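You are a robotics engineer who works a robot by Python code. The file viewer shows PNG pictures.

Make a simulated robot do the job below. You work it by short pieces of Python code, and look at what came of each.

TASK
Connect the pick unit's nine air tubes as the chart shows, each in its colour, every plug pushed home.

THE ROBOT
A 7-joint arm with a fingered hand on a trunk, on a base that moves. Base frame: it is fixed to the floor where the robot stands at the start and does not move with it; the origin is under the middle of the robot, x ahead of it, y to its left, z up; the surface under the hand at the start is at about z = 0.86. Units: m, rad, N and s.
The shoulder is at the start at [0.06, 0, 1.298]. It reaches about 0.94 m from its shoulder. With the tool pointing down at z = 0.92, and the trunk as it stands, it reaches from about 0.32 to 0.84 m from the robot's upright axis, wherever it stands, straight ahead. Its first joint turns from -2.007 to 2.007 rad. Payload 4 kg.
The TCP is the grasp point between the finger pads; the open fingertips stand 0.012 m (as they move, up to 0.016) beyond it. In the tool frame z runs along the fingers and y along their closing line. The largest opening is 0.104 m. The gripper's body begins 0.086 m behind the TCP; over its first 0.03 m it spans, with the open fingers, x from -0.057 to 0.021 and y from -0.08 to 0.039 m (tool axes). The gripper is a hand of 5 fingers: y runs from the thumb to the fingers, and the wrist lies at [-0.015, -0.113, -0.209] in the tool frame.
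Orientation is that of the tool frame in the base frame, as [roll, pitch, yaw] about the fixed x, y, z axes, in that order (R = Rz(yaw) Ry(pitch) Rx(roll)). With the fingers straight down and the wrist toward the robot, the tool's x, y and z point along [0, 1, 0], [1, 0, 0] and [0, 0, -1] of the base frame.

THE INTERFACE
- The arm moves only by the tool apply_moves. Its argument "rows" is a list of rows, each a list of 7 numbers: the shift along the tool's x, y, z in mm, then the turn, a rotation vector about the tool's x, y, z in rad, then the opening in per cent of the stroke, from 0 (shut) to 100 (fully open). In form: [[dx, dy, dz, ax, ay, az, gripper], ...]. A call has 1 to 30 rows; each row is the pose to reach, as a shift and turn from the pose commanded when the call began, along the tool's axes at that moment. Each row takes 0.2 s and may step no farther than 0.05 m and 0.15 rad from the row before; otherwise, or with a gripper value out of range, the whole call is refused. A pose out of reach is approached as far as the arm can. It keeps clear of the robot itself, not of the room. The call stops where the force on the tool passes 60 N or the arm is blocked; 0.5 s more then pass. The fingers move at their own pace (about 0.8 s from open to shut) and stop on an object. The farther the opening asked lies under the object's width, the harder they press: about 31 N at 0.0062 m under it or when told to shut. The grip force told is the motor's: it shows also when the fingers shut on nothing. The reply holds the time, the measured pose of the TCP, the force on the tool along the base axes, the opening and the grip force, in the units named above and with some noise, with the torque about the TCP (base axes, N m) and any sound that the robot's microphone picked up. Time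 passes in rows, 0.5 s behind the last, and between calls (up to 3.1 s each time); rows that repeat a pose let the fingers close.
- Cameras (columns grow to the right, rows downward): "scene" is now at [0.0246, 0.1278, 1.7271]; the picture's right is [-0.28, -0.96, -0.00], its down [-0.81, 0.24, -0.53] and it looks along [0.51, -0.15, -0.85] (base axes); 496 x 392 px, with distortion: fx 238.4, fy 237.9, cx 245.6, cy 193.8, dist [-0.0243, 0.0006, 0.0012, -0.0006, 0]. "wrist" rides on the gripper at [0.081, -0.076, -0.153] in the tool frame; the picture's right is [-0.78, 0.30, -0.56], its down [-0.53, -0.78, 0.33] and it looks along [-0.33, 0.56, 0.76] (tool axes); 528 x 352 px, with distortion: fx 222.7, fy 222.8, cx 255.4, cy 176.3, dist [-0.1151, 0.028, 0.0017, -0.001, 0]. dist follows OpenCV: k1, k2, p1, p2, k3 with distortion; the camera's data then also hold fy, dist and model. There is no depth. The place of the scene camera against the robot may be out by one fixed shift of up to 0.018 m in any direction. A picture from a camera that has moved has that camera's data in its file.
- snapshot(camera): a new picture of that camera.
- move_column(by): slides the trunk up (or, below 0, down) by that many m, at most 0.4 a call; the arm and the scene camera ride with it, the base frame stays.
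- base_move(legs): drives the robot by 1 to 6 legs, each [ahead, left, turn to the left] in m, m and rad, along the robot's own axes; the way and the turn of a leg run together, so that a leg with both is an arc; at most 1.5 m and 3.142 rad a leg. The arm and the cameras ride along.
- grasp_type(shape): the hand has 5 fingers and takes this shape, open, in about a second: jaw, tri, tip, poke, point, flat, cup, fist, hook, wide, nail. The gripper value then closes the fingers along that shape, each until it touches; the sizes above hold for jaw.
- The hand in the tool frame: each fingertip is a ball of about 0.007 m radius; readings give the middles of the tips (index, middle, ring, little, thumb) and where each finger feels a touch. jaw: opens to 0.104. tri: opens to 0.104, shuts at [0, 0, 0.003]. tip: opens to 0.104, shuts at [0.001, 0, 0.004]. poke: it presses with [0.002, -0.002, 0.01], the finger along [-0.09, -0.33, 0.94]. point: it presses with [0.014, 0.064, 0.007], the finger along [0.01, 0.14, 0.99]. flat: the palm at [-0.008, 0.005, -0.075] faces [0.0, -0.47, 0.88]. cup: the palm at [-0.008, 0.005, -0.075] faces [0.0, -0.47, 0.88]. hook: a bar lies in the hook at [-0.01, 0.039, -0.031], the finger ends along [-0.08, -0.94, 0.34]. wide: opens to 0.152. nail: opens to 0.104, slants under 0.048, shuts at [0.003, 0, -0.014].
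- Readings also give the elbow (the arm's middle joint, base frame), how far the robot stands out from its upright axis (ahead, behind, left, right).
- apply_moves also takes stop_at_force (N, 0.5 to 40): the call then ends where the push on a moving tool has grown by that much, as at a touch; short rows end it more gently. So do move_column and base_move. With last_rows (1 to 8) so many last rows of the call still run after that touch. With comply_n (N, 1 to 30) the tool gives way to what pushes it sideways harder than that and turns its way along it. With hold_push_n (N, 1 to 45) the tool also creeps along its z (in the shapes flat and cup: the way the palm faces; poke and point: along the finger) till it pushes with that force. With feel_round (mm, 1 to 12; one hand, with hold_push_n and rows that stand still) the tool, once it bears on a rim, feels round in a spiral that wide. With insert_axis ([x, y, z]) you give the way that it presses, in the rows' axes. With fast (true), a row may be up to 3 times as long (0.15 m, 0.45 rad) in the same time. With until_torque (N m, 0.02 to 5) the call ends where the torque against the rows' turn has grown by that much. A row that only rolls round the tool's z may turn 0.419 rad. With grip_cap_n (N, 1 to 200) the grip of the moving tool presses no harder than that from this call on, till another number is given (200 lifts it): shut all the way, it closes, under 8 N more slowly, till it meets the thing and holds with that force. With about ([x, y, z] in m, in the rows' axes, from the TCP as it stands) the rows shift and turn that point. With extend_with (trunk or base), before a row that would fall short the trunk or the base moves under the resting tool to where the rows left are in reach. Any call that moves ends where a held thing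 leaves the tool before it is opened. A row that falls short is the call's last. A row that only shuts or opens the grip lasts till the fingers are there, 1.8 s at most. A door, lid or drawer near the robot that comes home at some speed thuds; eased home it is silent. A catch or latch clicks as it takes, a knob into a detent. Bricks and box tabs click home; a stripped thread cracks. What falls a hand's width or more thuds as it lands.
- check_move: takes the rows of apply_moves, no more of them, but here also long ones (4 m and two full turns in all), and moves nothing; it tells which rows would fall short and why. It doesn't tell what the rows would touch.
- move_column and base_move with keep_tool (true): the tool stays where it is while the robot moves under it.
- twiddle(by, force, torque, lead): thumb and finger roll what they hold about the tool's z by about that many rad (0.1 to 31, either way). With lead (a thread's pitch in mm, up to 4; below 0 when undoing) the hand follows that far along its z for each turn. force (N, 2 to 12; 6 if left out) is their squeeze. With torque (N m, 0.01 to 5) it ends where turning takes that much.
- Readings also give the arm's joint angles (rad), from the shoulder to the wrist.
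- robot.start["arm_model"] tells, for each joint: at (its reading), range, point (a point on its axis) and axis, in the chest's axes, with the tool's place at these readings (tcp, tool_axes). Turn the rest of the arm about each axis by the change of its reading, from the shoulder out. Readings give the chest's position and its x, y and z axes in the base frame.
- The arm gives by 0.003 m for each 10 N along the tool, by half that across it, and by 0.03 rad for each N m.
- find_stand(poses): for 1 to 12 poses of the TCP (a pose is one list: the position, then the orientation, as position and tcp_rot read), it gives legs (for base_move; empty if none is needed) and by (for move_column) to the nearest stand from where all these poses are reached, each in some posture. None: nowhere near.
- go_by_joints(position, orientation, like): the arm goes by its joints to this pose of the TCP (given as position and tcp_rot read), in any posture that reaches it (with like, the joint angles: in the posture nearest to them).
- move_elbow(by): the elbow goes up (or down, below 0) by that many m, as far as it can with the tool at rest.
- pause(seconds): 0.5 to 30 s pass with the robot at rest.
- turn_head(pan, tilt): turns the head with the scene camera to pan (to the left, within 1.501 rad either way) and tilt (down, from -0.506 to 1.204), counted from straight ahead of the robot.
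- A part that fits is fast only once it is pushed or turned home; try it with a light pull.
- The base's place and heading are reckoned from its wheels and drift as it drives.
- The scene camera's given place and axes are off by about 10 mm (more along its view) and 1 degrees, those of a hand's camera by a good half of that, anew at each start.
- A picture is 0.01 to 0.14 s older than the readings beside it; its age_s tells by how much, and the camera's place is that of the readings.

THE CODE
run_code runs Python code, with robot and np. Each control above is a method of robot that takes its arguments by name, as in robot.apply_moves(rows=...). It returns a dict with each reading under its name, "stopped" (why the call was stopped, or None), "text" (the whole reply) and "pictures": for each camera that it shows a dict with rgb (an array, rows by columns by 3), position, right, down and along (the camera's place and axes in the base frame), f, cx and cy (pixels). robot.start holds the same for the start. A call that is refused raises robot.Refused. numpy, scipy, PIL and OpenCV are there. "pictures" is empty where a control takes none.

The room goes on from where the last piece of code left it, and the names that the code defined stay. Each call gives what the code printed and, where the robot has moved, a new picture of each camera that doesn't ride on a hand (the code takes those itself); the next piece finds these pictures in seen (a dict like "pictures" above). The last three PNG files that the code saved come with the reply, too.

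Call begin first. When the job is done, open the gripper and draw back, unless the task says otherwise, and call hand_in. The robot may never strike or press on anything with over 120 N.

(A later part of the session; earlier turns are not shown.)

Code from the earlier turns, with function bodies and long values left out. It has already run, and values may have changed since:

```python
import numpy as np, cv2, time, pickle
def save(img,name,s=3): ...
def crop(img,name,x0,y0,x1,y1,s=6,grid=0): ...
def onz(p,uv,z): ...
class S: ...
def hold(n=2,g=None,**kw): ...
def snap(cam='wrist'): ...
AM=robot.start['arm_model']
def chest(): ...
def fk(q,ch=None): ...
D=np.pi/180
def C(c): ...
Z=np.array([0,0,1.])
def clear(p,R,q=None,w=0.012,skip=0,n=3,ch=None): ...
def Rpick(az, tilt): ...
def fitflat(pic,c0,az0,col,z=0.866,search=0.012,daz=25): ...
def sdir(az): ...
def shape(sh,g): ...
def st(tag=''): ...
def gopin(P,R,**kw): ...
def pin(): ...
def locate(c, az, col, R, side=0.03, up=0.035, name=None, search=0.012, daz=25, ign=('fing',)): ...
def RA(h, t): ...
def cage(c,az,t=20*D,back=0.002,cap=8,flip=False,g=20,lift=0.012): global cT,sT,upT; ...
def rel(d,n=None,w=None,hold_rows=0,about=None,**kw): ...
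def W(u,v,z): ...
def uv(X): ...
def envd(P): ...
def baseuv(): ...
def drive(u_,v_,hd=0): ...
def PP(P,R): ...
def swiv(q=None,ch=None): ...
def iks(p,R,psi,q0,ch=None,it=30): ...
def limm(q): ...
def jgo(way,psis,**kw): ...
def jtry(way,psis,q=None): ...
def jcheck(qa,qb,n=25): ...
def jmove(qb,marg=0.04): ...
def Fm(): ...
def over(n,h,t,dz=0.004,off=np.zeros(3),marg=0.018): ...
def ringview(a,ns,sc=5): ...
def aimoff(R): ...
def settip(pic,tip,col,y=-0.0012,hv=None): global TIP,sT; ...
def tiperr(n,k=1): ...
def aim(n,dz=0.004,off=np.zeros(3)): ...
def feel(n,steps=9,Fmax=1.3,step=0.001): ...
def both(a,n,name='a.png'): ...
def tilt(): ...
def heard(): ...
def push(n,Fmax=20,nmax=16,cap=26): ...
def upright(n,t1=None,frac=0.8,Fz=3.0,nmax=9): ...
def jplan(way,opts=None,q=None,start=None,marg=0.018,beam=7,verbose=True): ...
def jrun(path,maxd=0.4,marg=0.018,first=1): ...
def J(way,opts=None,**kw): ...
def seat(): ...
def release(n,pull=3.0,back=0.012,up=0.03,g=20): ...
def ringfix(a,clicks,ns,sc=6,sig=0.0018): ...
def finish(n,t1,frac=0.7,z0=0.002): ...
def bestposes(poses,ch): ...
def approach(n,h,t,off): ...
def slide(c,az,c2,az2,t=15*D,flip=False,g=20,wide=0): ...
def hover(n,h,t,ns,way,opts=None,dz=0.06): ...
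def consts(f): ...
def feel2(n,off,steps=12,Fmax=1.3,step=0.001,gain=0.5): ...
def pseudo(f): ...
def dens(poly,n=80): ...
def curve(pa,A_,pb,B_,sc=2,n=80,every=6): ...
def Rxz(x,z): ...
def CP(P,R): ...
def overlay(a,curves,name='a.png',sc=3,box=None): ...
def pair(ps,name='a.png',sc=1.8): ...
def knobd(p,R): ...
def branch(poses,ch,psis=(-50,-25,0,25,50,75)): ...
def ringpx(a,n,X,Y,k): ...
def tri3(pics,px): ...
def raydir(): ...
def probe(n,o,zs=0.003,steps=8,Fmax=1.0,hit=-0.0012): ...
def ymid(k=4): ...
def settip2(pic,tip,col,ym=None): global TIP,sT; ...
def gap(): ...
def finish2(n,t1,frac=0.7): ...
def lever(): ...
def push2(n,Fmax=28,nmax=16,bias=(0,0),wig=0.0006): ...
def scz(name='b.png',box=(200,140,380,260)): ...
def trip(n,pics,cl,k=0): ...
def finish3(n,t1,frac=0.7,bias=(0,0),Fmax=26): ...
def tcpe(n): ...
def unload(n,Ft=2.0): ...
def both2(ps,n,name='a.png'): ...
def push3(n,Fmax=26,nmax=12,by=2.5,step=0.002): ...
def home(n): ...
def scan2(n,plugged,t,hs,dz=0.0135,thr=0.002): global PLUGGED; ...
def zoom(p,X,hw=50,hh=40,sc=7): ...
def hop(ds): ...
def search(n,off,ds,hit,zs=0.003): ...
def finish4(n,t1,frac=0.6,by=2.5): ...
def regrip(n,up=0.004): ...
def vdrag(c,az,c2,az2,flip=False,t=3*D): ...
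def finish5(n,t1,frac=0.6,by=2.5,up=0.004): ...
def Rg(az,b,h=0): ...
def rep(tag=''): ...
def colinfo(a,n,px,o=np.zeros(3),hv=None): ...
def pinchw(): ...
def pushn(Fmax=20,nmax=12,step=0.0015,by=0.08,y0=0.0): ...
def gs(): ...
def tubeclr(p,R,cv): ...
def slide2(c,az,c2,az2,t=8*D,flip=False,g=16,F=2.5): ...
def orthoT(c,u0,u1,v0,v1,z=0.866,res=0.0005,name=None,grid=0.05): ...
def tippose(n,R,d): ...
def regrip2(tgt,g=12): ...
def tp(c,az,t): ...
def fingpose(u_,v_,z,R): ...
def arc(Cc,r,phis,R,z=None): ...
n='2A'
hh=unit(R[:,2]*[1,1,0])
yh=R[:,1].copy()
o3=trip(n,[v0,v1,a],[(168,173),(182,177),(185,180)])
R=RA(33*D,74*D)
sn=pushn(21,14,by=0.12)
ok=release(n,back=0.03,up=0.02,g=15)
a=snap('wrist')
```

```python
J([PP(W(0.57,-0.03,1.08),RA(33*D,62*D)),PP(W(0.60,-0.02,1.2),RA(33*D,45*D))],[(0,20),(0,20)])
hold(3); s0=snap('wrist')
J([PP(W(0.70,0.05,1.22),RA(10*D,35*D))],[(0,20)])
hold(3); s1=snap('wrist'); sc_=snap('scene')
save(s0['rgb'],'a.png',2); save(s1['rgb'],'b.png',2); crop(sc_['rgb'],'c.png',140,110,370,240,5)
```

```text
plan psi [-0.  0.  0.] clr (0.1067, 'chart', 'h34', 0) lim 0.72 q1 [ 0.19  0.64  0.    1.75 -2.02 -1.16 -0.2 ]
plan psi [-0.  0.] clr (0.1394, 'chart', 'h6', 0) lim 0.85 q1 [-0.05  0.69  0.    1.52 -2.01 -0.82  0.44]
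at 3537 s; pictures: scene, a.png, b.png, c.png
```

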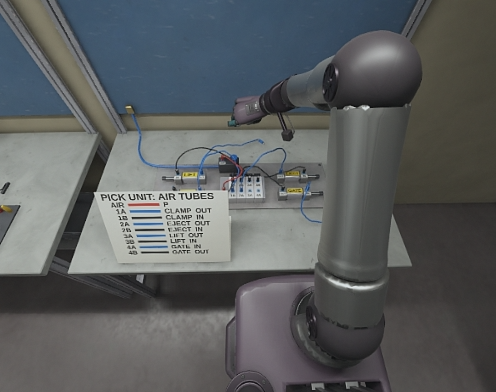

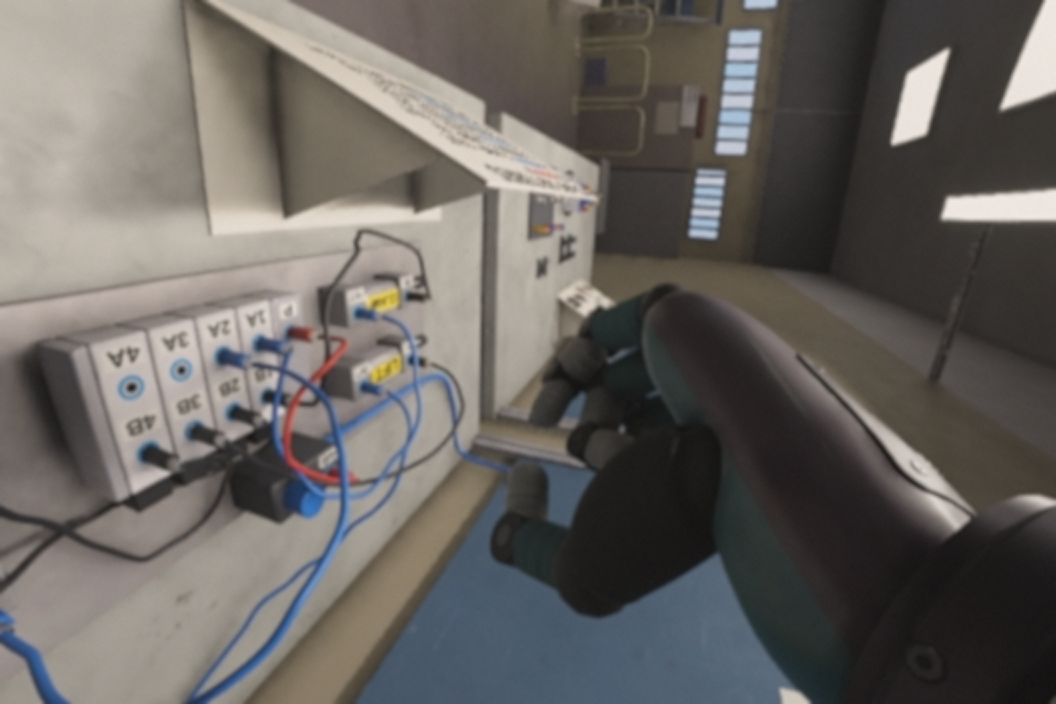

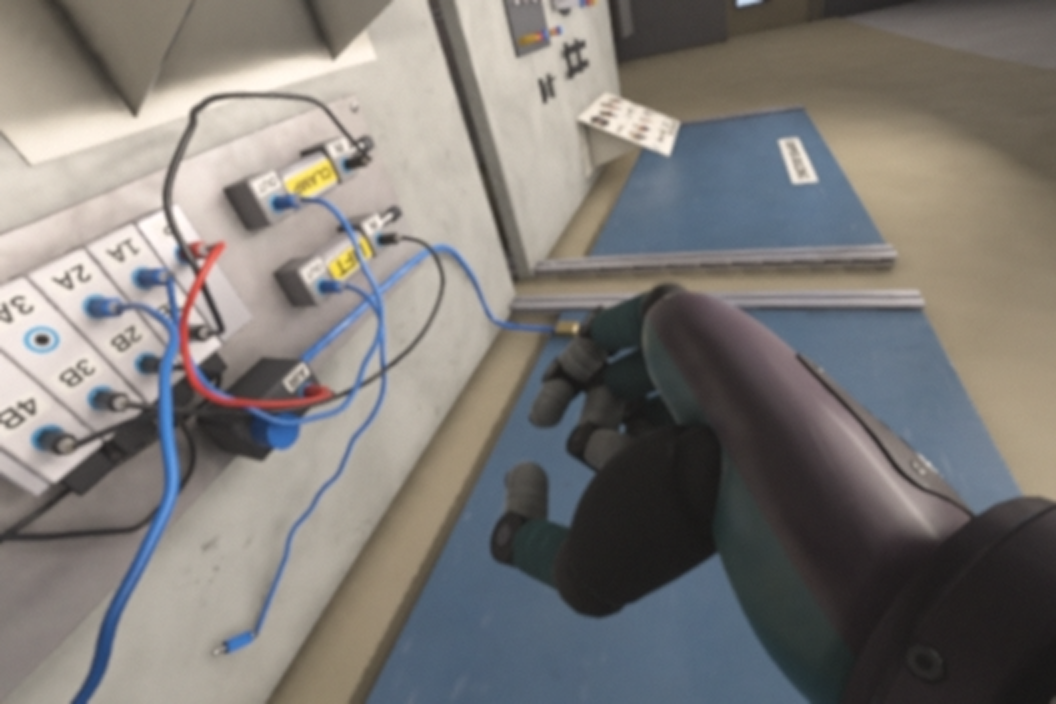

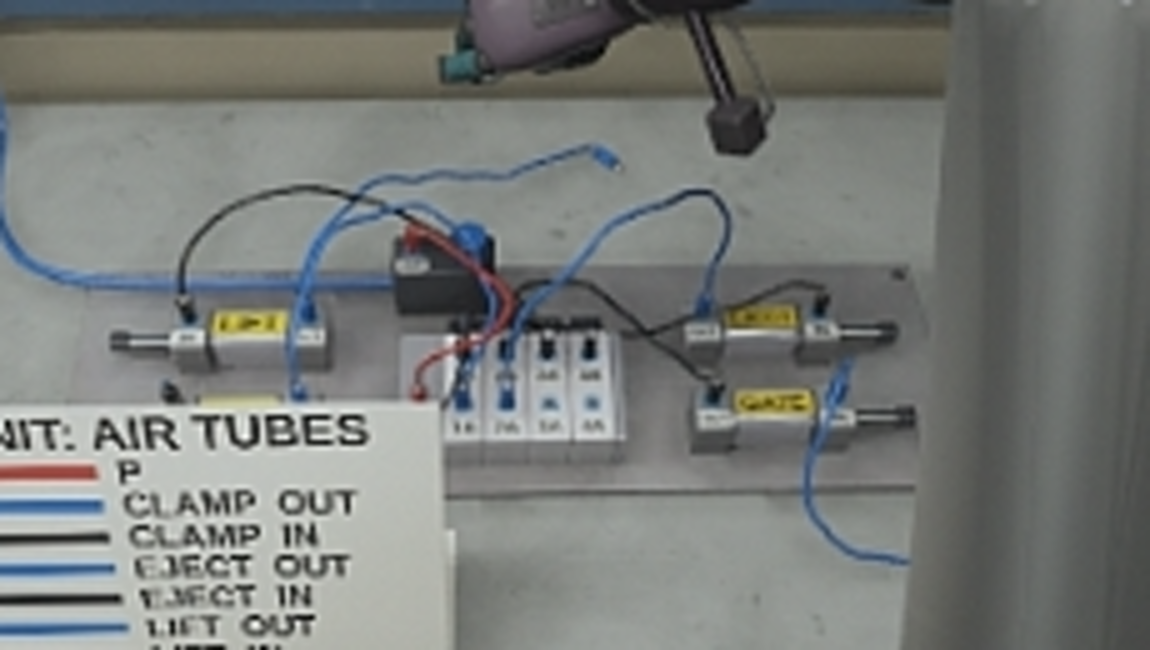

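```python
for f_ in [slide2,tp,cage,seat,locate,drive,jmove,iks,jrun,gopin,tubeclr,branch,orthoT]:
    print('=====',f_.__name__)
    try: pseudo(f_)
    except Exception as e: print('ERR',e)
cv3=curve(s0,[(245,360),(280,368),(310,385),(335,420),(345,470),(342,520),(320,570),(290,615),(250,665),(215,690)],s1,[(118,303),(150,310),(170,330),(166,370),(168,430),(172,480),(160,520),(135,570),(110,620),(98,670)])
print(cv3.round(3))
```

```text
return_value
===== cage
cage (c, az, t=0.3490658503988659, back=0.002, cap=8, flip=False, g=20, lift=0.012) 
 L11: 
 L13: shape 'nail' g call2 sdir az call1 =>s Rpick az, flip pop_jump_if_ np .pi jump_forward 0 + t call2 =>R 
 L14: gopin c, back s * - Z 0.035 * + R F_ ('ign',) call3 gopin c, back s * - Z 0.015 * + R F_ ('ign',) call3 down 0.02 3 call2 hold 3 3 ('hold_push_n',) call2 print '  pin z' pin call0 2 [] S .r .get|self 'touch' call1 call3 
 L15: hold 6 0 5 3 ('grip_cap_n', 'hold_push_n') call4 st 'shut' call1 
 L16: S .R .T c S .p - @ =>cT S .R .T s @ =>sT S .R .T Z @ =>upT 
 L17: hold 1 0 cap ('grip_cap_n',) call3 
 L18: move S .p Z lift * + 0.004 ('ds',) call2 hold 6 call1 st 'up' call1 return_const
===== seat
seat () 
 L4: hold 12 0 15 ('grip_cap_n',) call3 st 'seated' call1 hold 2 0 14 ('grip_cap_n',) call3 return_const
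===== locate
locate (c, az, col, R, side=0.03, up=0.035, name=None, search=0.012, daz=25, ign=('fing',)) 
 L2: 
 L4: unit R None None build_slice2 0 build_tuple2 [] build_list0 (1, 1, 0) list_extend * call1 =>xh gopin c, side xh * - Z up * + R, ign ('ign',) call3 hold 2 call1 snap call0 =>a 
 L5: fitflat a, c az, col c 2 [] search, daz ('z', 'search', 'daz') call7 unpack_seque =>c, az =>q print 'plug uv' uv c call1 'az' round az D / 1 call2 'q' round q 2 call2 call6 
 L6: View a, c 60 45 5 call5 .plug|self c sdir az call1 call2 S =>v 
 L7: name pop_jump_if_ S .v .save|self name call1 
 L8: c, az build_tuple2 return_value
===== drive
drive (u_, v_, hd=0) 
 L4: 
 L5: S .r 'robot x, y, heading' [] =>o build_list0 =>legs TH hd + o 2 [] - =>dth, o 2 [] =>th 
 L6: abs dth call1 0.02 bool(>) pop_jump_if_ legs .append|self 0 0 float dth call1 build_list3 call1 th, dth += =>th 
 L7: Rz th call1 .T W u_, v_ 0 call3 o 0 [] o 1 [] 0 build_list3 - @ =>d, legs .append|self float d 0 [] call1 float d 1 [] call1 0 build_list3 call1 
 L8: upd robot .base_move|self legs ('legs',) call1 call1 =>r print 'base' baseuv call0 r 'stopped' [] call3 return_const
===== jmove
jmove (qb, marg=0.04) 
 L7: 
 L8: jcheck S .q qb call2 =>w 
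 L9: w 0 [] marg bool(<) pop_jump_if_ Unsafe str w call1 call1 raise_vararg 
 L10: fk qb call1 unpack_seque =>p, R =>_ upd robot .go_by_joints|self p get_iter x build_list0 get_iter for_iter =>x float x call1 list_append jump_backwar end_for =>x R2rpy R call1 get_iter x build_list0 get_iter for_iter =>x float x call1 list_append jump_backwar end_for =>x qb get_iter x build_list0 get_iter for_iter =>x float x call1 list_append jump_backwar end_for =>x ('position', 'orientation', 'like') call3 call1 =>r 
 L11: r 'stopped' [] pop_jump_if_ np .abs|self S .q qb - call1 .max|self call0 0.35 bool(>) pop_jump_if_ Unsafe 'jmove ' r 'stopped' [] convert_valu format_simpl ' ' S .q convert_valu format_simpl ' ' qb convert_valu format_simpl build_string6 call1 raise_vararg return_const 
 LNone: 
 L10: =>x reraise 
 LNone: 
 L10: =>x reraise 
 LNone: 
 L10: =>x reraise
===== iks
iks (p, R, psi, q0, ch=None, it=30) 
 L6: 
 L7: np .array|self q0 float call2 =>q 
 L8: range it call1 get_iter for_iter =>k 
 L9: fk q, ch call2 unpack_seque =>P, Q =>pts, axs swiv_pts pts call1 unpack_seque =>ps, a =>up, rt =>r up unary_negati np .sin|self ps call1 * rt np .cos|self ps call1 * + =>tdir 
 L10: np .r_ p, P - 0.3 Rot .from_matrix|self R, Q .T @ call1 .as_rotvec|self call0 * 0.5 r * psi, ps - np .pi + 2 np .pi * % np .pi - * build_tuple3 [] =>e 
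 L11: np .linalg .norm|self e call1 0.0003 bool(<) pop_jump_if_ jump_forward 
 L12: np .cross|self axs, pts 3 [] pts - call2 tdir @ =>Je 0 Je 3 None => 
 L13: np .vstack|self np .cross|self axs, P pts - call2 .T 0.3 axs .T * 0.5 Je * build_list3 call1 =>J J .T np .linalg .solve|self J J .T @ 2e-05 np .eye|self 7 call1 * + e call2 @ =>dq 
 L14: np .abs|self dq call1 .max|self call0 =>m q dq min 1 0.35 m / call2 * += =>q jump_backwar 
 L8: end_for 
 L15: q np .linalg .norm|self e None 6 binary_slice call1 build_tuple2 return_value
===== jrun
jrun (path, maxd=0.4, marg=0.018, first=1) 
 L22: 
 L23: S .q .copy|self call0 =>last S .p .copy|self call0 =>lp 
 L24: range first len path call1 call2 get_iter for_iter =>i 
 L25: path, i [] unpack_seque =>p, R =>q, _ 
 L26: i len path call1 1 - bool(<) pop_jump_if_ np .abs|self path, i 1 + [] 2 [] last - call1 .max|self call0 maxd bool(<) pop_jump_if_ np .linalg .norm|self path, i 1 + [] 0 [] lp - call1 0.075 bool(<) pop_jump_if_ jump_backwar 
 L27: upd robot .go_by_joints|self p get_iter x build_list0 get_iter for_iter =>x float x call1 list_append jump_backwar end_for =>x R2rpy R call1 get_iter x build_list0 get_iter for_iter =>x float x call1 list_append jump_backwar end_for =>x q get_iter x build_list0 get_iter for_iter =>x float x call1 list_append jump_backwar end_for =>x ('position', 'orientation', 'like') call3 call1 =>r 
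 L28: r 'stopped' [] pop_jump_if_ Unsafe 'stopped ' r 'stopped' [] + call1 raise_vararg 
 L29: np .abs|self S .q q - call1 None 4 binary_slice .max|self call0 0.3 bool(>) pop_jump_if_ np .abs|self S .q q - call1 .max|self call0 1.0 bool(>) pop_jump_if_ Unsafe 'posture differs ' S .q convert_valu format_simpl ' ' q convert_valu format_simpl build_string4 call1 raise_vararg 
 L30: q =>last, p =>lp jump_backwar 
 L24: end_for return_const 
 LNone: 
 L27: =>x reraise 
 LNone: 
 L27: =>x reraise 
 LNone: 
 L27: =>x reraise
===== gopin
gopin (P, R, **kw) 
 L31: go np .array|self P call1 R S .r 'shape' [] 'nail' bool(==) pop_jump_if_ NPIN jump_forward PIN @ - R build_tuple2 build_map0 kw dict_merge call1 return_value
===== tubeclr
tubeclr (p, R, cv) 
 L7: 
 L8: handS 0.007 'nail' call2 =>H uv p, H None None build_slice2 None 3 build_slice2 build_tuple2 [] R .T @ + call1 =>P np .vstack|self range len cv call1 1 - call1 get_iter i build_list0 get_iter for_iter =>i np .linspace|self cv, i None 3 build_slice2 build_tuple2 [] cv, i 1 + None 3 build_slice2 build_tuple2 [] 4 call3 list_append jump_backwar end_for =>i call1 =>c 
 L9: np .linalg .norm|self P None None build_slice2 None build_tuple2 [] c None [] - 2 ('axis',) call2 H None None build_slice2 3 4 build_slice2 build_tuple2 [] - 0.003 - =>d np .unravel_index|self d .argmin|self call0 d .shape call2 unpack_seque =>i, j round d, i j build_tuple2 [] 3 call2 int i call1 c, j [] .round|self 3 call1 build_tuple3 return_value 
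 LNone: 
 L8: =>i reraise
===== branch
branch (poses, ch, psis=(-50, -25, 0, 25, 50, 75)) 
 L2: 
 L3: poses get_iter for_iter unpack_seque =>p_, R_ 
 L4: build_list0 =>out 
 L5: psis get_iter for_iter =>psi 
 L6: iks p_, R_ psi D * np .array|self build_list0 (-0.2, 0.9, -0.4, 1.7, -1.5, -1.0, 0.0) list_extend call1 ch 80 ('it',) call6 unpack_seque =>q, e q 4 6 build_list2 [] np .pi + 2 np .pi * % np .pi - q 4 6 build_list2 => 
 L7: q 5 [] 0 bool(>) pop_jump_if_ flipw q call1 =>q 
 L8: out .append|self e 0.002 bool(<) pop_jump_if_ '%d:%.2f/%.2f(%.1f,%.1f,%.1f)' psi limm q call1 limm flipw q call1 call1 build_list3 q 4 None binary_slice list_extend call6 % jump_forward '-' call1 jump_backwar 
 L5: end_for 
 L9: print ' ' build_list1 out list_extend call6 call0 jump_backwar 
 L3: end_for return_const
===== orthoT
orthoT (c, u0, u1, v0, v1, z=0.866, res=0.0005, name=None, grid=0.05) 
 L2: 
 L3: dict c call1 =>q uv np .array|self c 'position' [] call1 call1 q 'position' => 
 L4: ('right', 'down', 'along') get_iter for_iter =>k, c k [] RT @ q, k => jump_backwar end_for 
 L5: ortho q, u0 u1, v0 v1, z res, name grid call9 return_value
[[ 0.638  0.068  0.934  0.   ]
 [ 0.63   0.053  0.987  0.   ]
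 [ 0.638  0.056  1.005  0.001]
 [ 0.645  0.048  1.028  0.001]
 [ 0.647  0.026  1.061  0.   ]
 [ 0.653  0.013  1.074  0.001]
 [ 0.659  0.002  1.085  0.001]
 [ 0.667 -0.007  1.09   0.   ]
 [ 0.673 -0.016  1.096  0.   ]
 [ 0.678 -0.026  1.098  0.   ]
 [ 0.68  -0.036  1.101  0.001]
 [ 0.681 -0.045  1.104  0.001]
 [ 0.685 -0.054  1.104  0.001]
 [ 0.691 -0.063  1.101  0.   ]
 [ 0.701 -0.071  1.095  0.   ]
 [ 0.713 -0.077  1.084  0.007]
 [ 0.726 -0.081  1.067  0.012]
 [ 0.731 -0.082  1.062  0.014]]
at 3537 s; pictures: none, as the robot has not moved
```

```python
pseudo(slide2); pseudo(tp)
J([PP(W(0.66,0.03,1.24),RA(10*D,30*D))],[(0,20)])
drive(0.235,-0.083); st(); print(baseuv(), uv(pin()), chest()[0] if isinstance(chest(),tuple) else chest())
hold(2); s0=snap('wrist'); sc_=snap('scene')
save(s0['rgb'],'a.png',2); save(sc_['rgb'],'b.png',2.5)
```

```text
slide2 (c, az, c2, az2, t=0.13962634015954636, flip=False, g=16, F=2.5) 
 L1: 
 L2: shape 'tip' g call2 flip pop_jump_if_ np .pi jump_forward 0 =>f 
 L3: Rpick az, f + t call2 =>R gopin c Z 0.035 * + R F_ ('ign',) call3 gopin c Z 0.017 * + R F_ ('ign',) call3 down 0.018 F call2 
 L4: range 3 call1 get_iter for_iter =>k 
 L5: S .p 2 [] 0.875 bool(<) pop_jump_if_ jump_forward 
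 L6: print ' high' Fm call0 call2 
 L7: Fm call0 2 [] 6 bool(>) pop_jump_if_ Unsafe 'blocked' call1 raise_vararg 
 L8: down S .p 2 [] 0.87 - F call2 jump_backwar 
 L4: end_for 
 L9: hold 6 0 4 ('grip_cap_n',) call3 st 'slide' call1 
 L10: S .r 'gripper_width' [] 0.002 bool(<) pop_jump_if_ hold 4 g call2 rel Z 0.04 * call1 Unsafe 'empty' call1 raise_vararg 
 L11: pin call0 2 [] 0.0003 + =>z Rpick az2, f + t call2 =>R2 np .array|self c2 0 [] c2 1 [] z build_list3 call1 =>P 
 L12: gopin P, R2 F_ 0.007 0.05 30 ('ign', 'ds', 'da', 'chunk') call6 
 L14: st 'slid' call1 hold 4 g call2 rel Z 0.02 * 3 ('n',) call2 rel Z 0.025 * 3 ('n',) call2 return_const 
 LNone: push_exc_inf 
 L13: Unsafe check_exc_ma pop_jump_if_ =>e print e call1 pop_except None =>e delete_fast jump_backwar 
 LNone: None =>e delete_fast reraise 
 L13: reraise 
 LNone: pop_except reraise
tp (c, az, t) 
 L2: Rpick az D * t D * call2 =>R, c R PIN @ - R build_tuple2 return_value
plan psi [-1.  0.] clr (0.1823, 'chart', 'h6', 1) lim 0.75 q1 [-0.01  0.59  0.    1.6  -2.11 -0.89  0.55]
base (array([ 0.2243, -0.0811]), np.float64(0.000553752442619071)) None
 uv [0.836  0.0553 1.2274] F [0.5, -1.1, 0.3] w 0.0166 gf 0.0 touch None stop None
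(array([ 0.2243, -0.0811]), np.float64(0.000553752442619071)) [0.8267 0.0533 1.2387] [ 0.2489 -0.0417  1.328 ]
at 3541 s; pictures: scene, a.png, b.png
```

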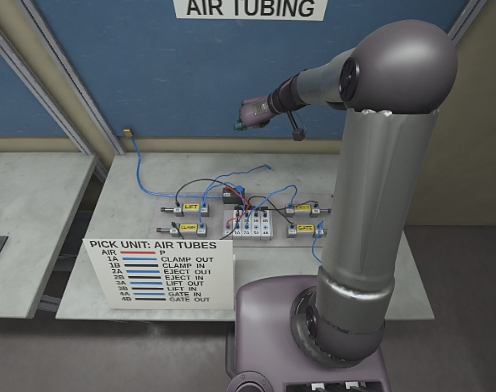

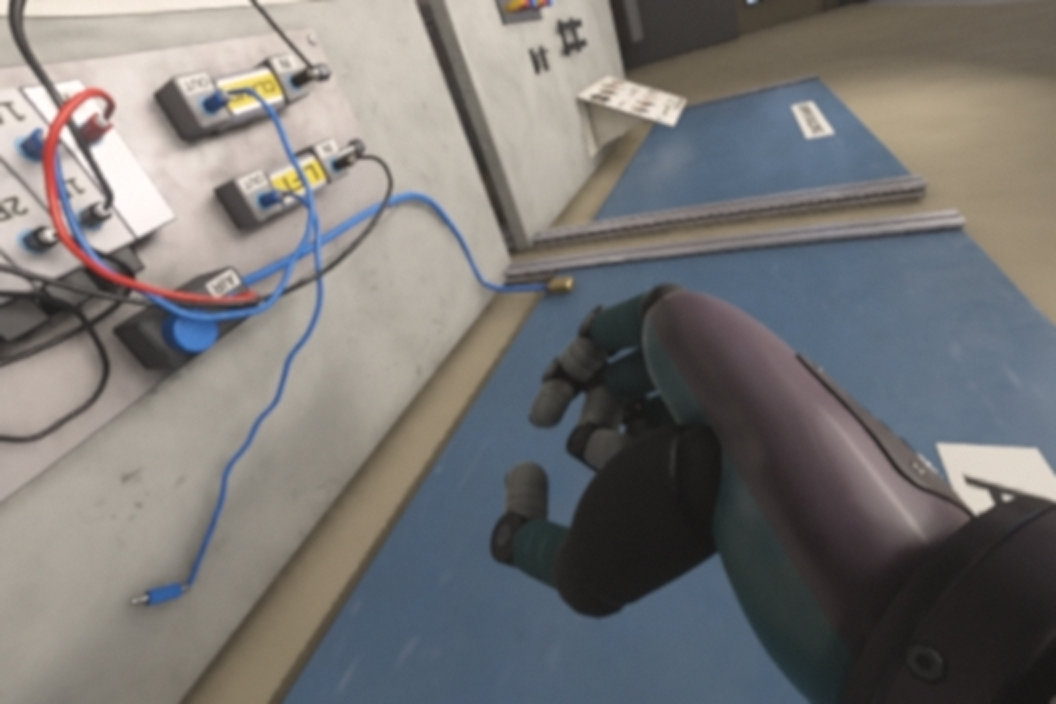

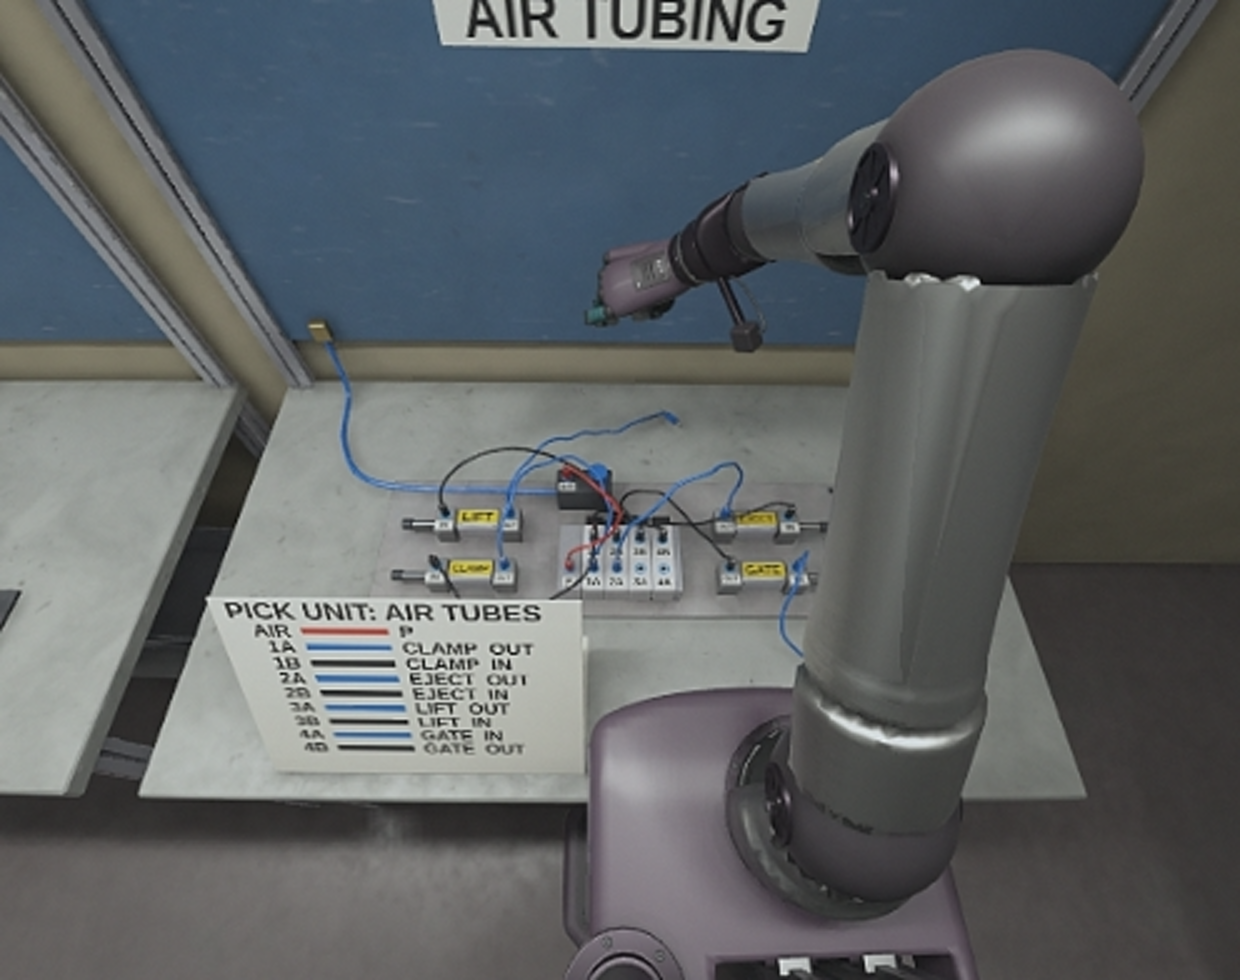

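```python
crop(s0['rgb'],'a.png',100,70,220,190,8)
crop(s1['rgb'],'b.png',140,110,240,230,8)
c=C(s0); X=onz(c,(82,297),0.866); print(uv(X))
c1,az1,q_=fitflat(s0,X,240*D,'blue'); print(uv(c1),az1/D,q_)
orthoT(c,0.70,1.04,-0.15,0.35,name='c.png')
```

```text
[ 0.9629 -0.0466  0.866 ]
[ 0.9623 -0.0456  0.866 ] 223.11057700086857 0.7049115749997518
at 3541 s; pictures: a.png, b.png, c.png
```

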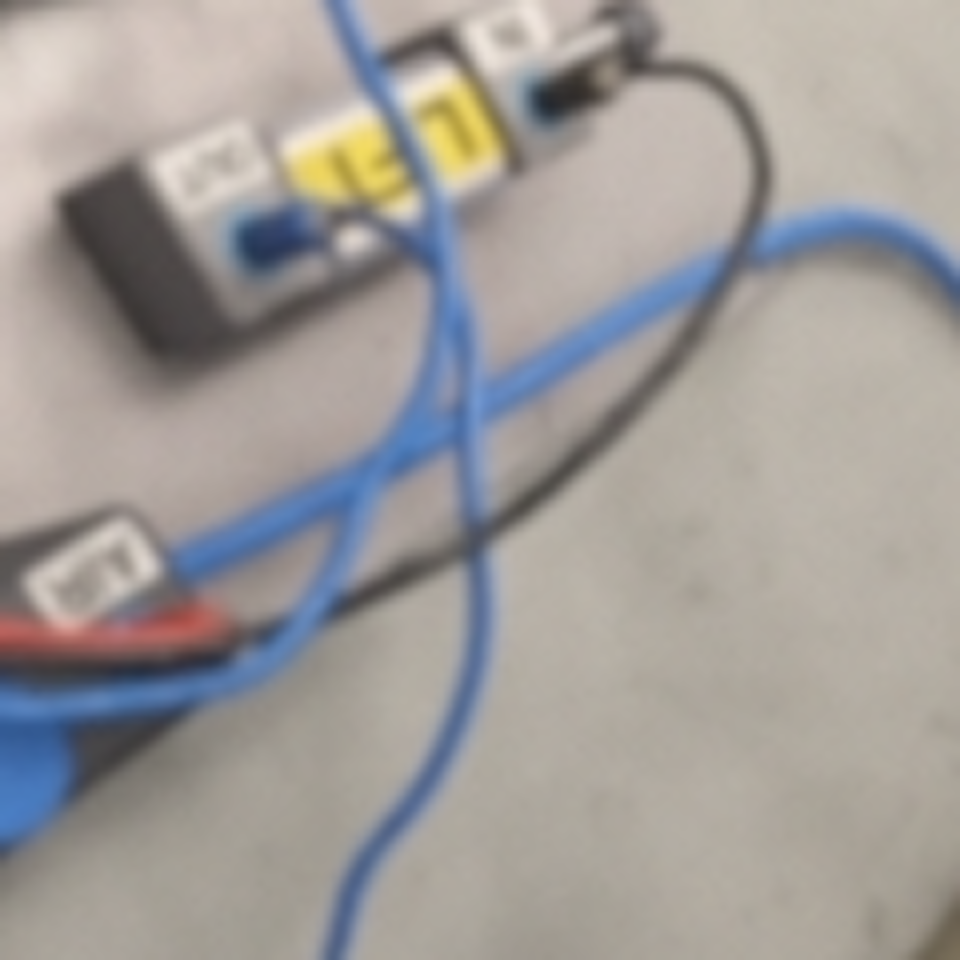

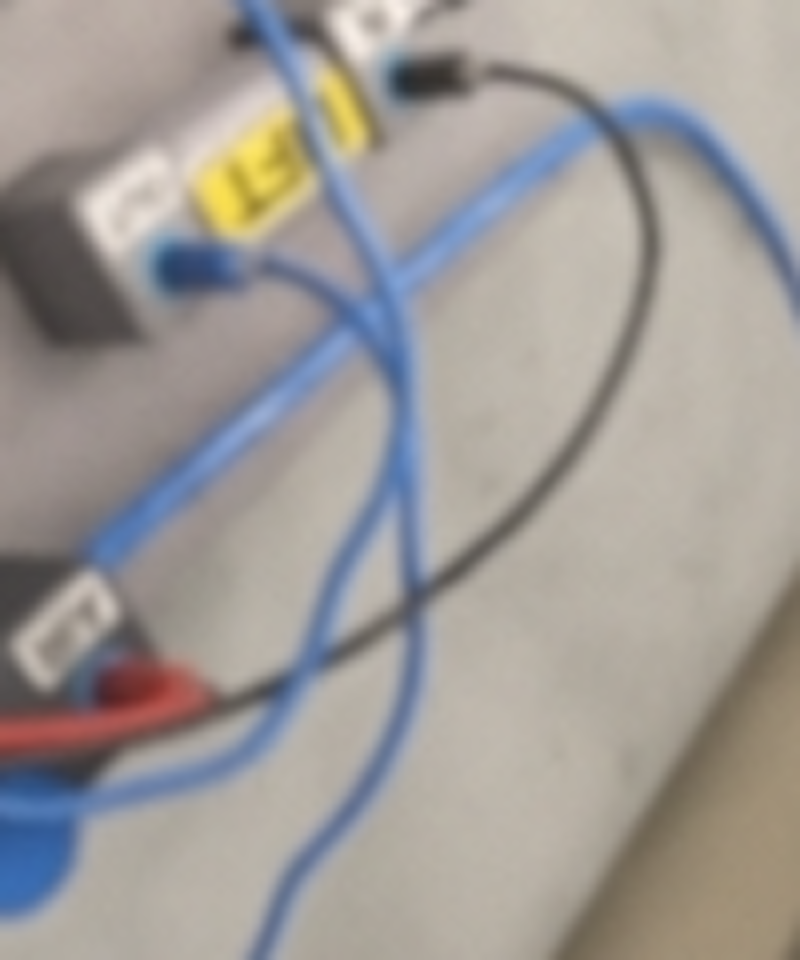

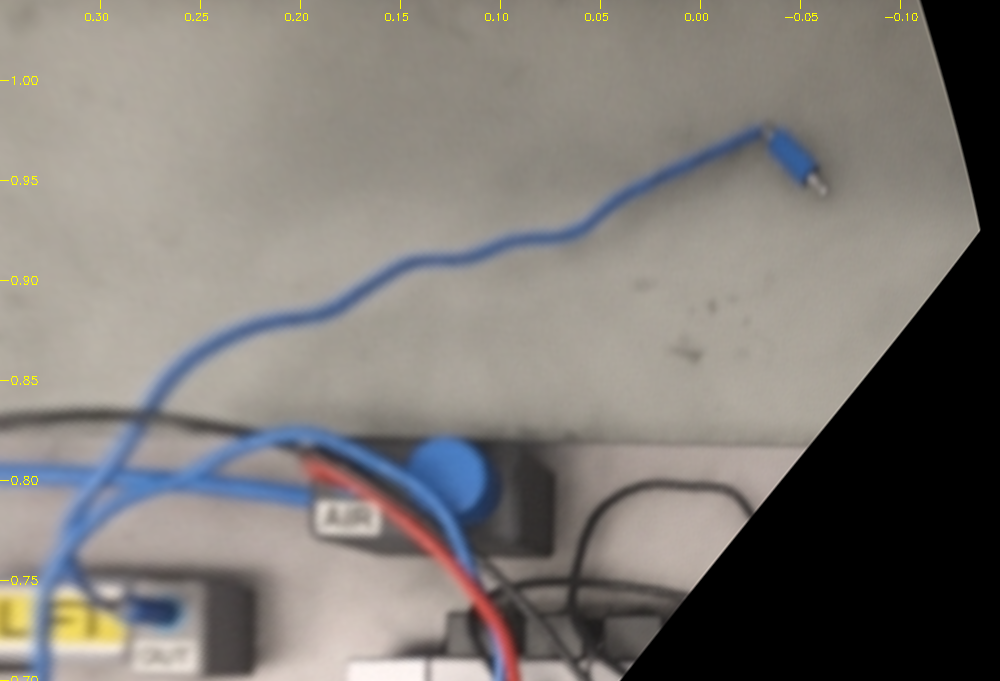

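```python
shape('tip',16)
cR=c1.copy(); c2=W(0.885,-0.055,0.866)
way=[tp(W(0.86,0.0,1.17),130,-8), tp(W(0.90,-0.03,1.08),70,0), tp(cR+Z*0.06,43,5), tp(cR,43,5), tp((cR+c2)/2,104,5), tp(c2,165,5)]
try:
    path=jplan(way,[(-20,0,20,40)]*3+[(-20,0,20,40)]*3,marg=0.004)
except Exception as e: print(e)
ch=chest()
for p_,R_ in way[3:]:
    print(np.linalg.norm(p_+R_@np.array([-0.015,-0.113,-0.209])-fk(S.q)[2][1]), clear(p_,R_,n=2,skip=0))
```

```text
no way to waypoint 1: [(-20, 'lim', np.float64(-0.83), np.float64(0.0)), (0, 'lim', np.float64(-1.63), np.float64(0.0)), (20, 'lim', np.float64(-1.78), np.float64(0.0)), (40, 'lim', np.float64(-2.01), np.float64(0.0)), (-20, 'lim', np.float64(-0.82), np.float64(0.0)), (0, 'lim', np.float64(-1.63), np.float64(0.0)), (20, 'lim', np.float64(-1.78), np.float64(0.0)), (40, 'lim', np.float64(-2.01), np.float64(0.0))]
0.6316988687941156 [(-0.0015, 'table', 'h11'), (0.0247, 'wall', 'h6')]
0.5898643052288187 [(-0.0015, 'table', 'h11'), (0.0513, 'plate', 'h14')]
0.6557842253807127 [(-0.0015, 'table', 'h11'), (0.0378, 'plate', 'h14')]
at 3545 s; pictures: scene
```

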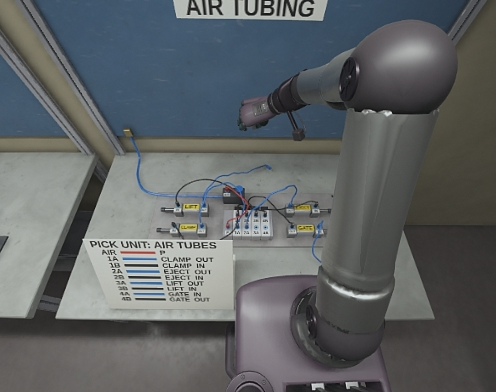

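```python
print(AM['range'] if isinstance(AM,dict) and 'range' in AM else [j['range'] for j in robot.start['arm_model']['joints']] if 'joints' in robot.start['arm_model'] else robot.start['arm_model'])
ch=chest()
poses=[tp(cR,43,5), tp(cR*0.75+c2*0.25,73,5), tp((cR+c2)/2,104,5), tp(cR*0.25+c2*0.75,135,5), tp(c2,165,5), PP(c2,Rpick(345*D,14*D))]
branch(poses,ch,psis=(-65,-40,-20,0,20,40,60))
```

```text
[[-1.95477, 1.95477], [-0.31416, 2.70526], [-2.56563, 2.56563], [0.03491, 2.6529], [-2.86234, 2.86234], [-2.00713, 2.00713], [-3.00197, 3.00197]]
  -65:0.53/0.86(-2.3,-0.5,-2.2) -40:-0.24/0.86(-3.1,-0.4,-1.8) -20:0.33/0.86(2.5,-0.4,-1.4) 0:0.83/0.86(2.0,-0.5,-1.2) 20:0.86/0.86(1.7,-0.7,-1.1) 40:0.86/0.86(1.4,-0.8,-1.1) 60:0.86/0.80(1.1,-1.0,-1.2)
  -65:0.56/0.83(-1.1,-0.4,2.4) -40:0.87/0.91(-1.2,-0.2,2.1) -20:1.09/0.17(-0.5,-0.1,1.1) 0:1.09/0.67(1.2,-0.2,-0.8) 20:1.09/0.88(1.2,-0.3,-1.1) 40:1.09/0.77(1.1,-0.5,-1.3) 60:1.02/0.63(0.9,-0.7,-1.5)
  -65:0.98/0.58(-0.9,-0.8,1.7) -40:1.10/0.79(-1.1,-0.6,1.5) -20:1.10/0.95(-1.2,-0.4,1.3) 0:1.10/1.04(-1.4,-0.3,1.2) 20:1.11/0.89(-1.5,-0.1,1.0) 40:0.74/1.11(1.5,-0.1,-2.3) 60:0.59/1.02(1.3,-0.3,-2.4)
  -65:0.88/0.73(-1.0,-1.1,1.3) -40:0.95/0.95(-1.3,-0.9,1.3) -20:0.95/0.95(-1.6,-0.8,1.2) 0:0.86/0.95(-2.0,-0.6,1.3) 20:0.37/0.95(-2.5,-0.5,1.5) 40:-0.25/0.95(-3.1,-0.4,1.9) 60:0.33/0.95(2.5,-0.5,2.2)
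  -65:0.64/0.64(-1.2,-1.4,1.1) -40:0.68/0.68(-1.6,-1.2,1.1) -20:0.68/0.68(-2.0,-1.1,1.1) 0:0.52/0.68(-2.3,-1.0,1.2) 20:0.13/0.68(-2.7,-0.9,1.3) 40:-0.27/0.68(3.1,-0.9,1.5) 60:0.15/0.68(2.7,-0.9,1.6)
  -65:0.25/0.76(-2.6,-1.0,-0.9) -40:-0.26/0.60(-3.1,-1.0,-0.7) -20:0.11/0.44(2.7,-1.0,-0.6) 0:0.51/0.31(2.4,-1.1,-0.4) 20:0.76/0.23(2.0,-1.2,-0.4) 40:0.70/0.19(1.7,-1.3,-0.3) 60:0.57/0.20(1.3,-1.4,-0.3)
at 3545 s; pictures: none, as the robot has not moved
```

```python
p_,R_=tp(cR+Z*0.15+W(0,0,0)-W(0.02,0,0),43,5)
qb,e=iks(p_,R_,-20*D,np.array([-0.2,1.2,-0.3,1.2,-0.64,0.4,1.7]),it=80); print(qb.round(2),e,limm(qb),jcheck(S.q,qb))
jmove(qb); st(); print(S.q.round(2),swiv()/D)
R=Rpick(43*D,5*D)
c1,az1=locate(cR,223*D,'blue',R,side=0.025,up=0.06,name='a.png')
a=snap('wrist'); save(a['rgb'],'b.png',2); print(S.q.round(2),swiv()/D)
```

```text
[-0.39  1.16 -0.37  1.25 -0.48  0.43  1.56] 3.987765314581152e-06 1.210612066035355 (0.0075, 'wall', 'h6')
Traceback (most recent call last):
  File "code377", line 3, in <module>
    jmove(qb); st(); print(S.q.round(2),swiv()/D)
    ~~~~~^^^^
Unsafe: (0.0075, 'wall', 'h6')
at 3545 s; pictures: none, as the robot has not moved
```

```python
best=None
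for u_,z_ in [(0.86,1.16),(0.84,1.2),(0.82,1.22)]:
    p_,R_=tp(W(u_,0.0,z_),43,12)
    qb,e=iks(p_,R_,-20*D,np.array([-0.2,1.0,-0.3,1.4,-0.64,0.4,1.7]),it=80)
    lo=min(fk(S.q+(qb-S.q)*s)[0][2] for s in np.linspace(0,1,20))
    print(u_,z_,qb.round(2),round(e,4),limm(qb),jcheck(S.q,qb),lo)
```

```text
0.86 1.16 [-0.66  0.72 -0.54  1.68 -0.41  0.39  1.56] 0.0 0.9778851520429344 (0.0776, 'wall', 'h6') 1.163427722759382
0.84 1.2 [-0.74  0.62 -0.62  1.73 -0.35  0.44  1.48] 0.0 0.9240779585119334 (0.0854, 'wall', 'h6') 1.2034287526029086
0.82 1.22 [-0.83  0.55 -0.69  1.78 -0.33  0.46  1.45] 0.0001 0.8641855275279487 (0.0952, 'wall', 'h6') 1.223420946812064
at 3545 s; pictures: none, as the robot has not moved
```

```python
p_,R_=tp(W(0.86,0.0,1.17),43,12)
qb,e=iks(p_,R_,-20*D,np.array([-0.2,1.0,-0.3,1.4,-0.64,0.4,1.7]),it=80)
jmove(qb); st(); print(S.q.round(2),swiv()/D)
R=Rpick(43*D,5*D)
J([tp(W(0.92,-0.03,1.04),43,7),tp(cR-sdir(43*D)*0.025+Z*0.08,43,5)],[(-20,),(-20,)])
c1,az1=locate(cR,223*D,'blue',R,side=0.025,up=0.05,name='a.png')
a=snap('wrist'); save(a['rgb'],'b.png',2); print(S.q.round(2),swiv()/D)
```

```text
uv [0.8599 0.0002 1.1741] F [-0.2, -0.2, -0.7] w 0.0129 gf 0.0 touch None stop None
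[-0.67  0.71 -0.56  1.67 -0.38  0.4   1.52] -20.244695481900695
plan psi [-20. -20. -20.] clr (0.0468, 'wall', 'h6', 7) lim 1.03 q1 [-0.33  1.32 -0.34  1.17 -0.61  0.37  1.7 ]
plug uv [ 0.962  -0.0493  0.866 ] az 224.1 q 0.76
[-0.36  1.39 -0.39  1.13 -0.55  0.34  1.7 ] -23.40426941727271
at 3554 s; pictures: scene, a.png, b.png
```

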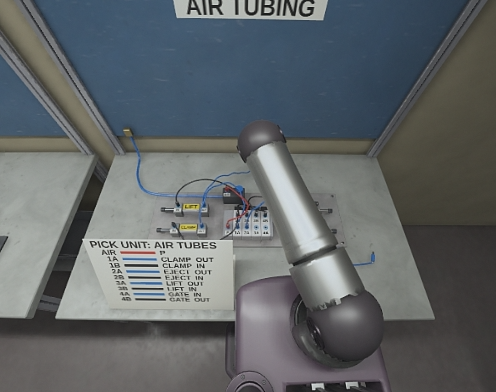

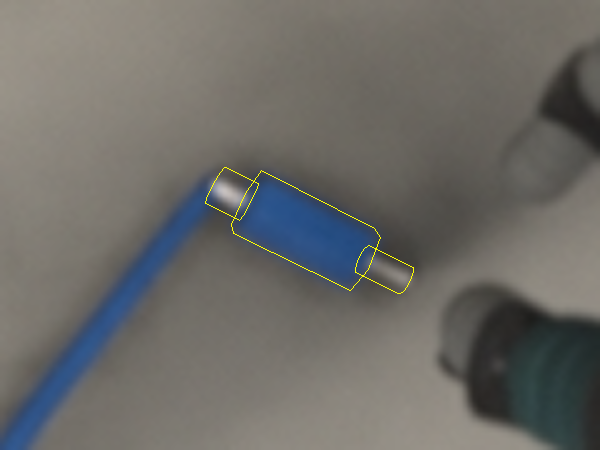

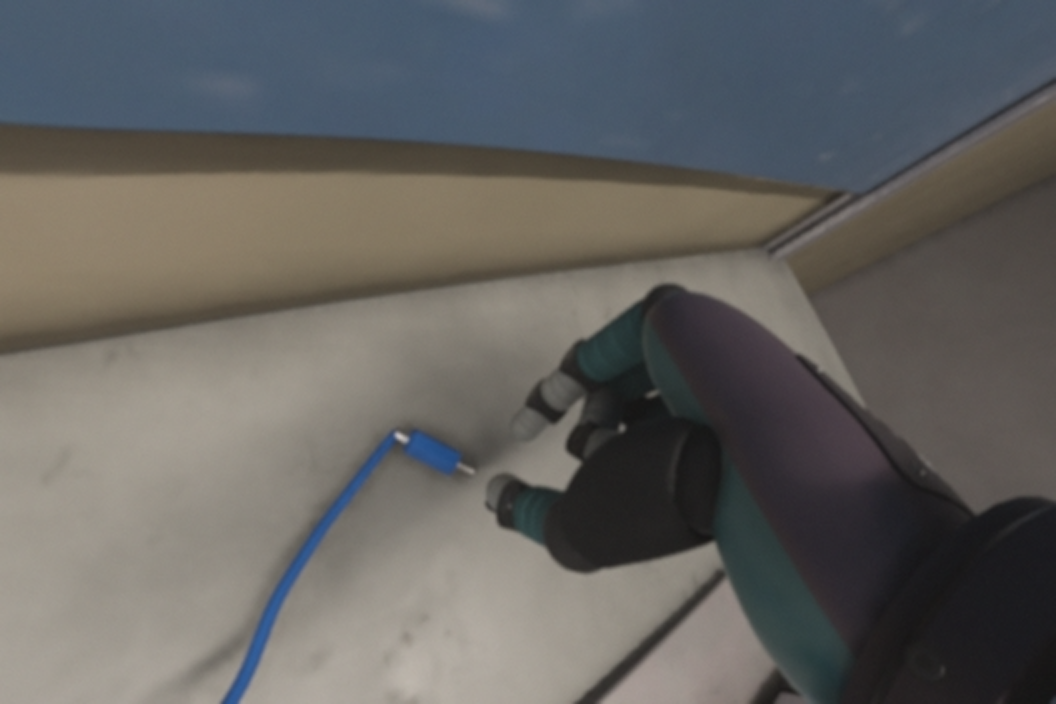

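```python
slide2(c1,az1,c2,345*D,t=5*D,flip=True,g=19)
print(S.q.round(2),swiv()/D)
hold(3); a=snap('wrist'); save(a['rgb'],'b.png',2)
orthoT(C(a),0.78,1.02,-0.18,0.15,name='c.png')
```

```text
down: z 0.872 stopped [[0.0032, 0.0182, 0.0126], None, None, None, None]
slide uv [ 0.9625 -0.0504  0.8724] F [-0.01, -0.29, 1.16] w 0.0062 gf 3.7 touch [[0.0012, 0.0069, 0.0066], None, None, None, [-0.0005, -0.0062, 0.0063]] stop None
slid uv [ 0.8858 -0.0574  0.8737] F [1.4, 0.5, 3.7] w 0.0053 gf 4.5 touch [[0.0013, 0.0066, 0.0068], None, None, None, [-0.0014, -0.0064, 0.0062]] stop None
[-0.04  1.51 -0.46  0.86 -1.84 -1.18  1.09] -27.947186381223688
at 3577 s; pictures: scene, b.png, c.png
```

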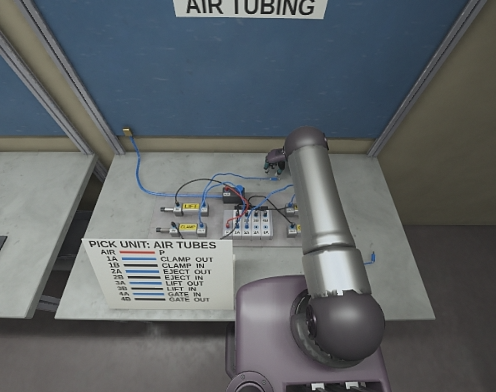

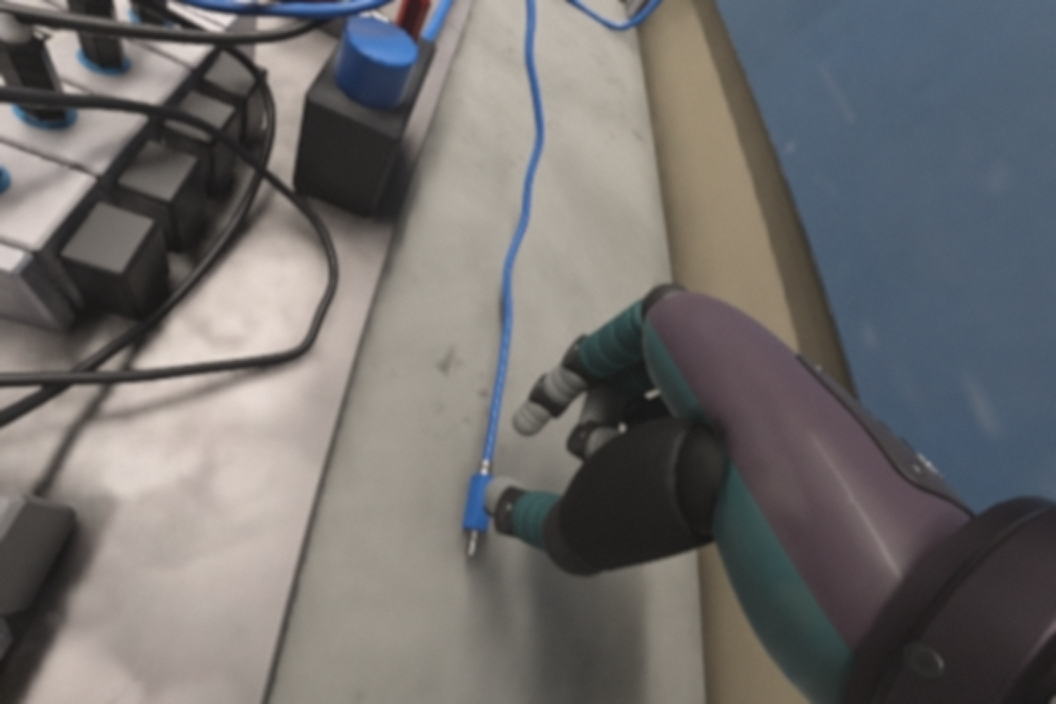

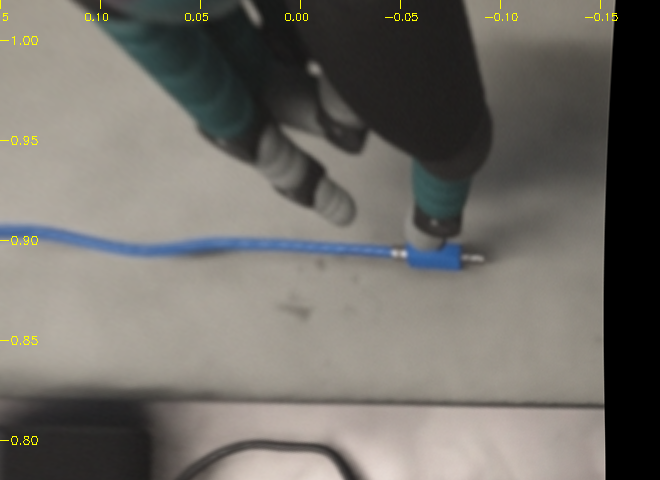

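```python
cR=W(0.892,-0.067,0.866)
J([tp(W(0.885,-0.06,0.95),130,5),tp(cR-sdir(87*D)*0.02+Z*0.06,87,5)],[(-20,),(-20,)])
R=Rpick(87*D,5*D)
c1,az1=locate(cR,267*D,'blue',R,side=0.022,up=0.05,name='a.png')
print(S.q.round(2),swiv()/D)
col=c1-sdir(az1)*0.022; print(uv(col))
c2=col+W(-0.005,0.002,0)-W(0,0,0)+sdir(158*D)*0.022; print(uv(c2))
for az_ in (87,60,30,0,-22):
    p_,R_=tp(c2,az_,5); print(az_,clear(p_,R_,n=4), knobd(p_,R_))
```

```text
plan psi [-28. -20. -20.] clr (0.0792, 'wall', 'h42', 0) lim 0.91 q1 [-0.17  1.25 -0.34  1.46 -0.87 -0.34  1.18]
plug uv [ 0.8914 -0.0703  0.866 ] az 266.5 q 0.76
[-0.18  1.27 -0.35  1.45 -0.83 -0.35  1.17] -20.83651429980702
[ 0.8927 -0.0484  0.866 ]
[ 0.8673 -0.0381  0.866 ]
87 [(-0.0015, 'table', 'h11'), (0.003, 'plate', 'h13'), (0.0622, 'plugEO', 'h54'), (0.0693, 'knob', 'h58')] (np.float64(69.4), 58, 8.1, 'plate')
60 [(-0.0015, 'table', 'h11'), (0.006, 'plate', 'h13'), (0.0657, 'knob', 'h58'), (0.0727, 'manif', 'h54')] (np.float64(68.2), 58, 8.9, 'plate')
30 [(-0.0015, 'table', 'h11'), (0.0147, 'plate', 'h14'), (0.0507, 'knob', 'h54'), (0.0559, 'reg', 'h54')] (np.float64(53.3), 55, 14.7, 'plate')
0 [(-0.0015, 'table', 'h11'), (0.0218, 'plate', 'h28'), (0.0421, 'knob', 'h54'), (0.0491, 'reg', 'h54')] (np.float64(47.7), 54, 16.6, 'table')
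-22 [(-0.0015, 'table', 'h11'), (0.021, 'plate', 'h28'), (0.0423, 'wall', 'h58'), (0.0526, 'knob', 'h54')] (np.float64(58.5), 54, 16.6, 'table')
at 3583 s; pictures: scene, a.png
```

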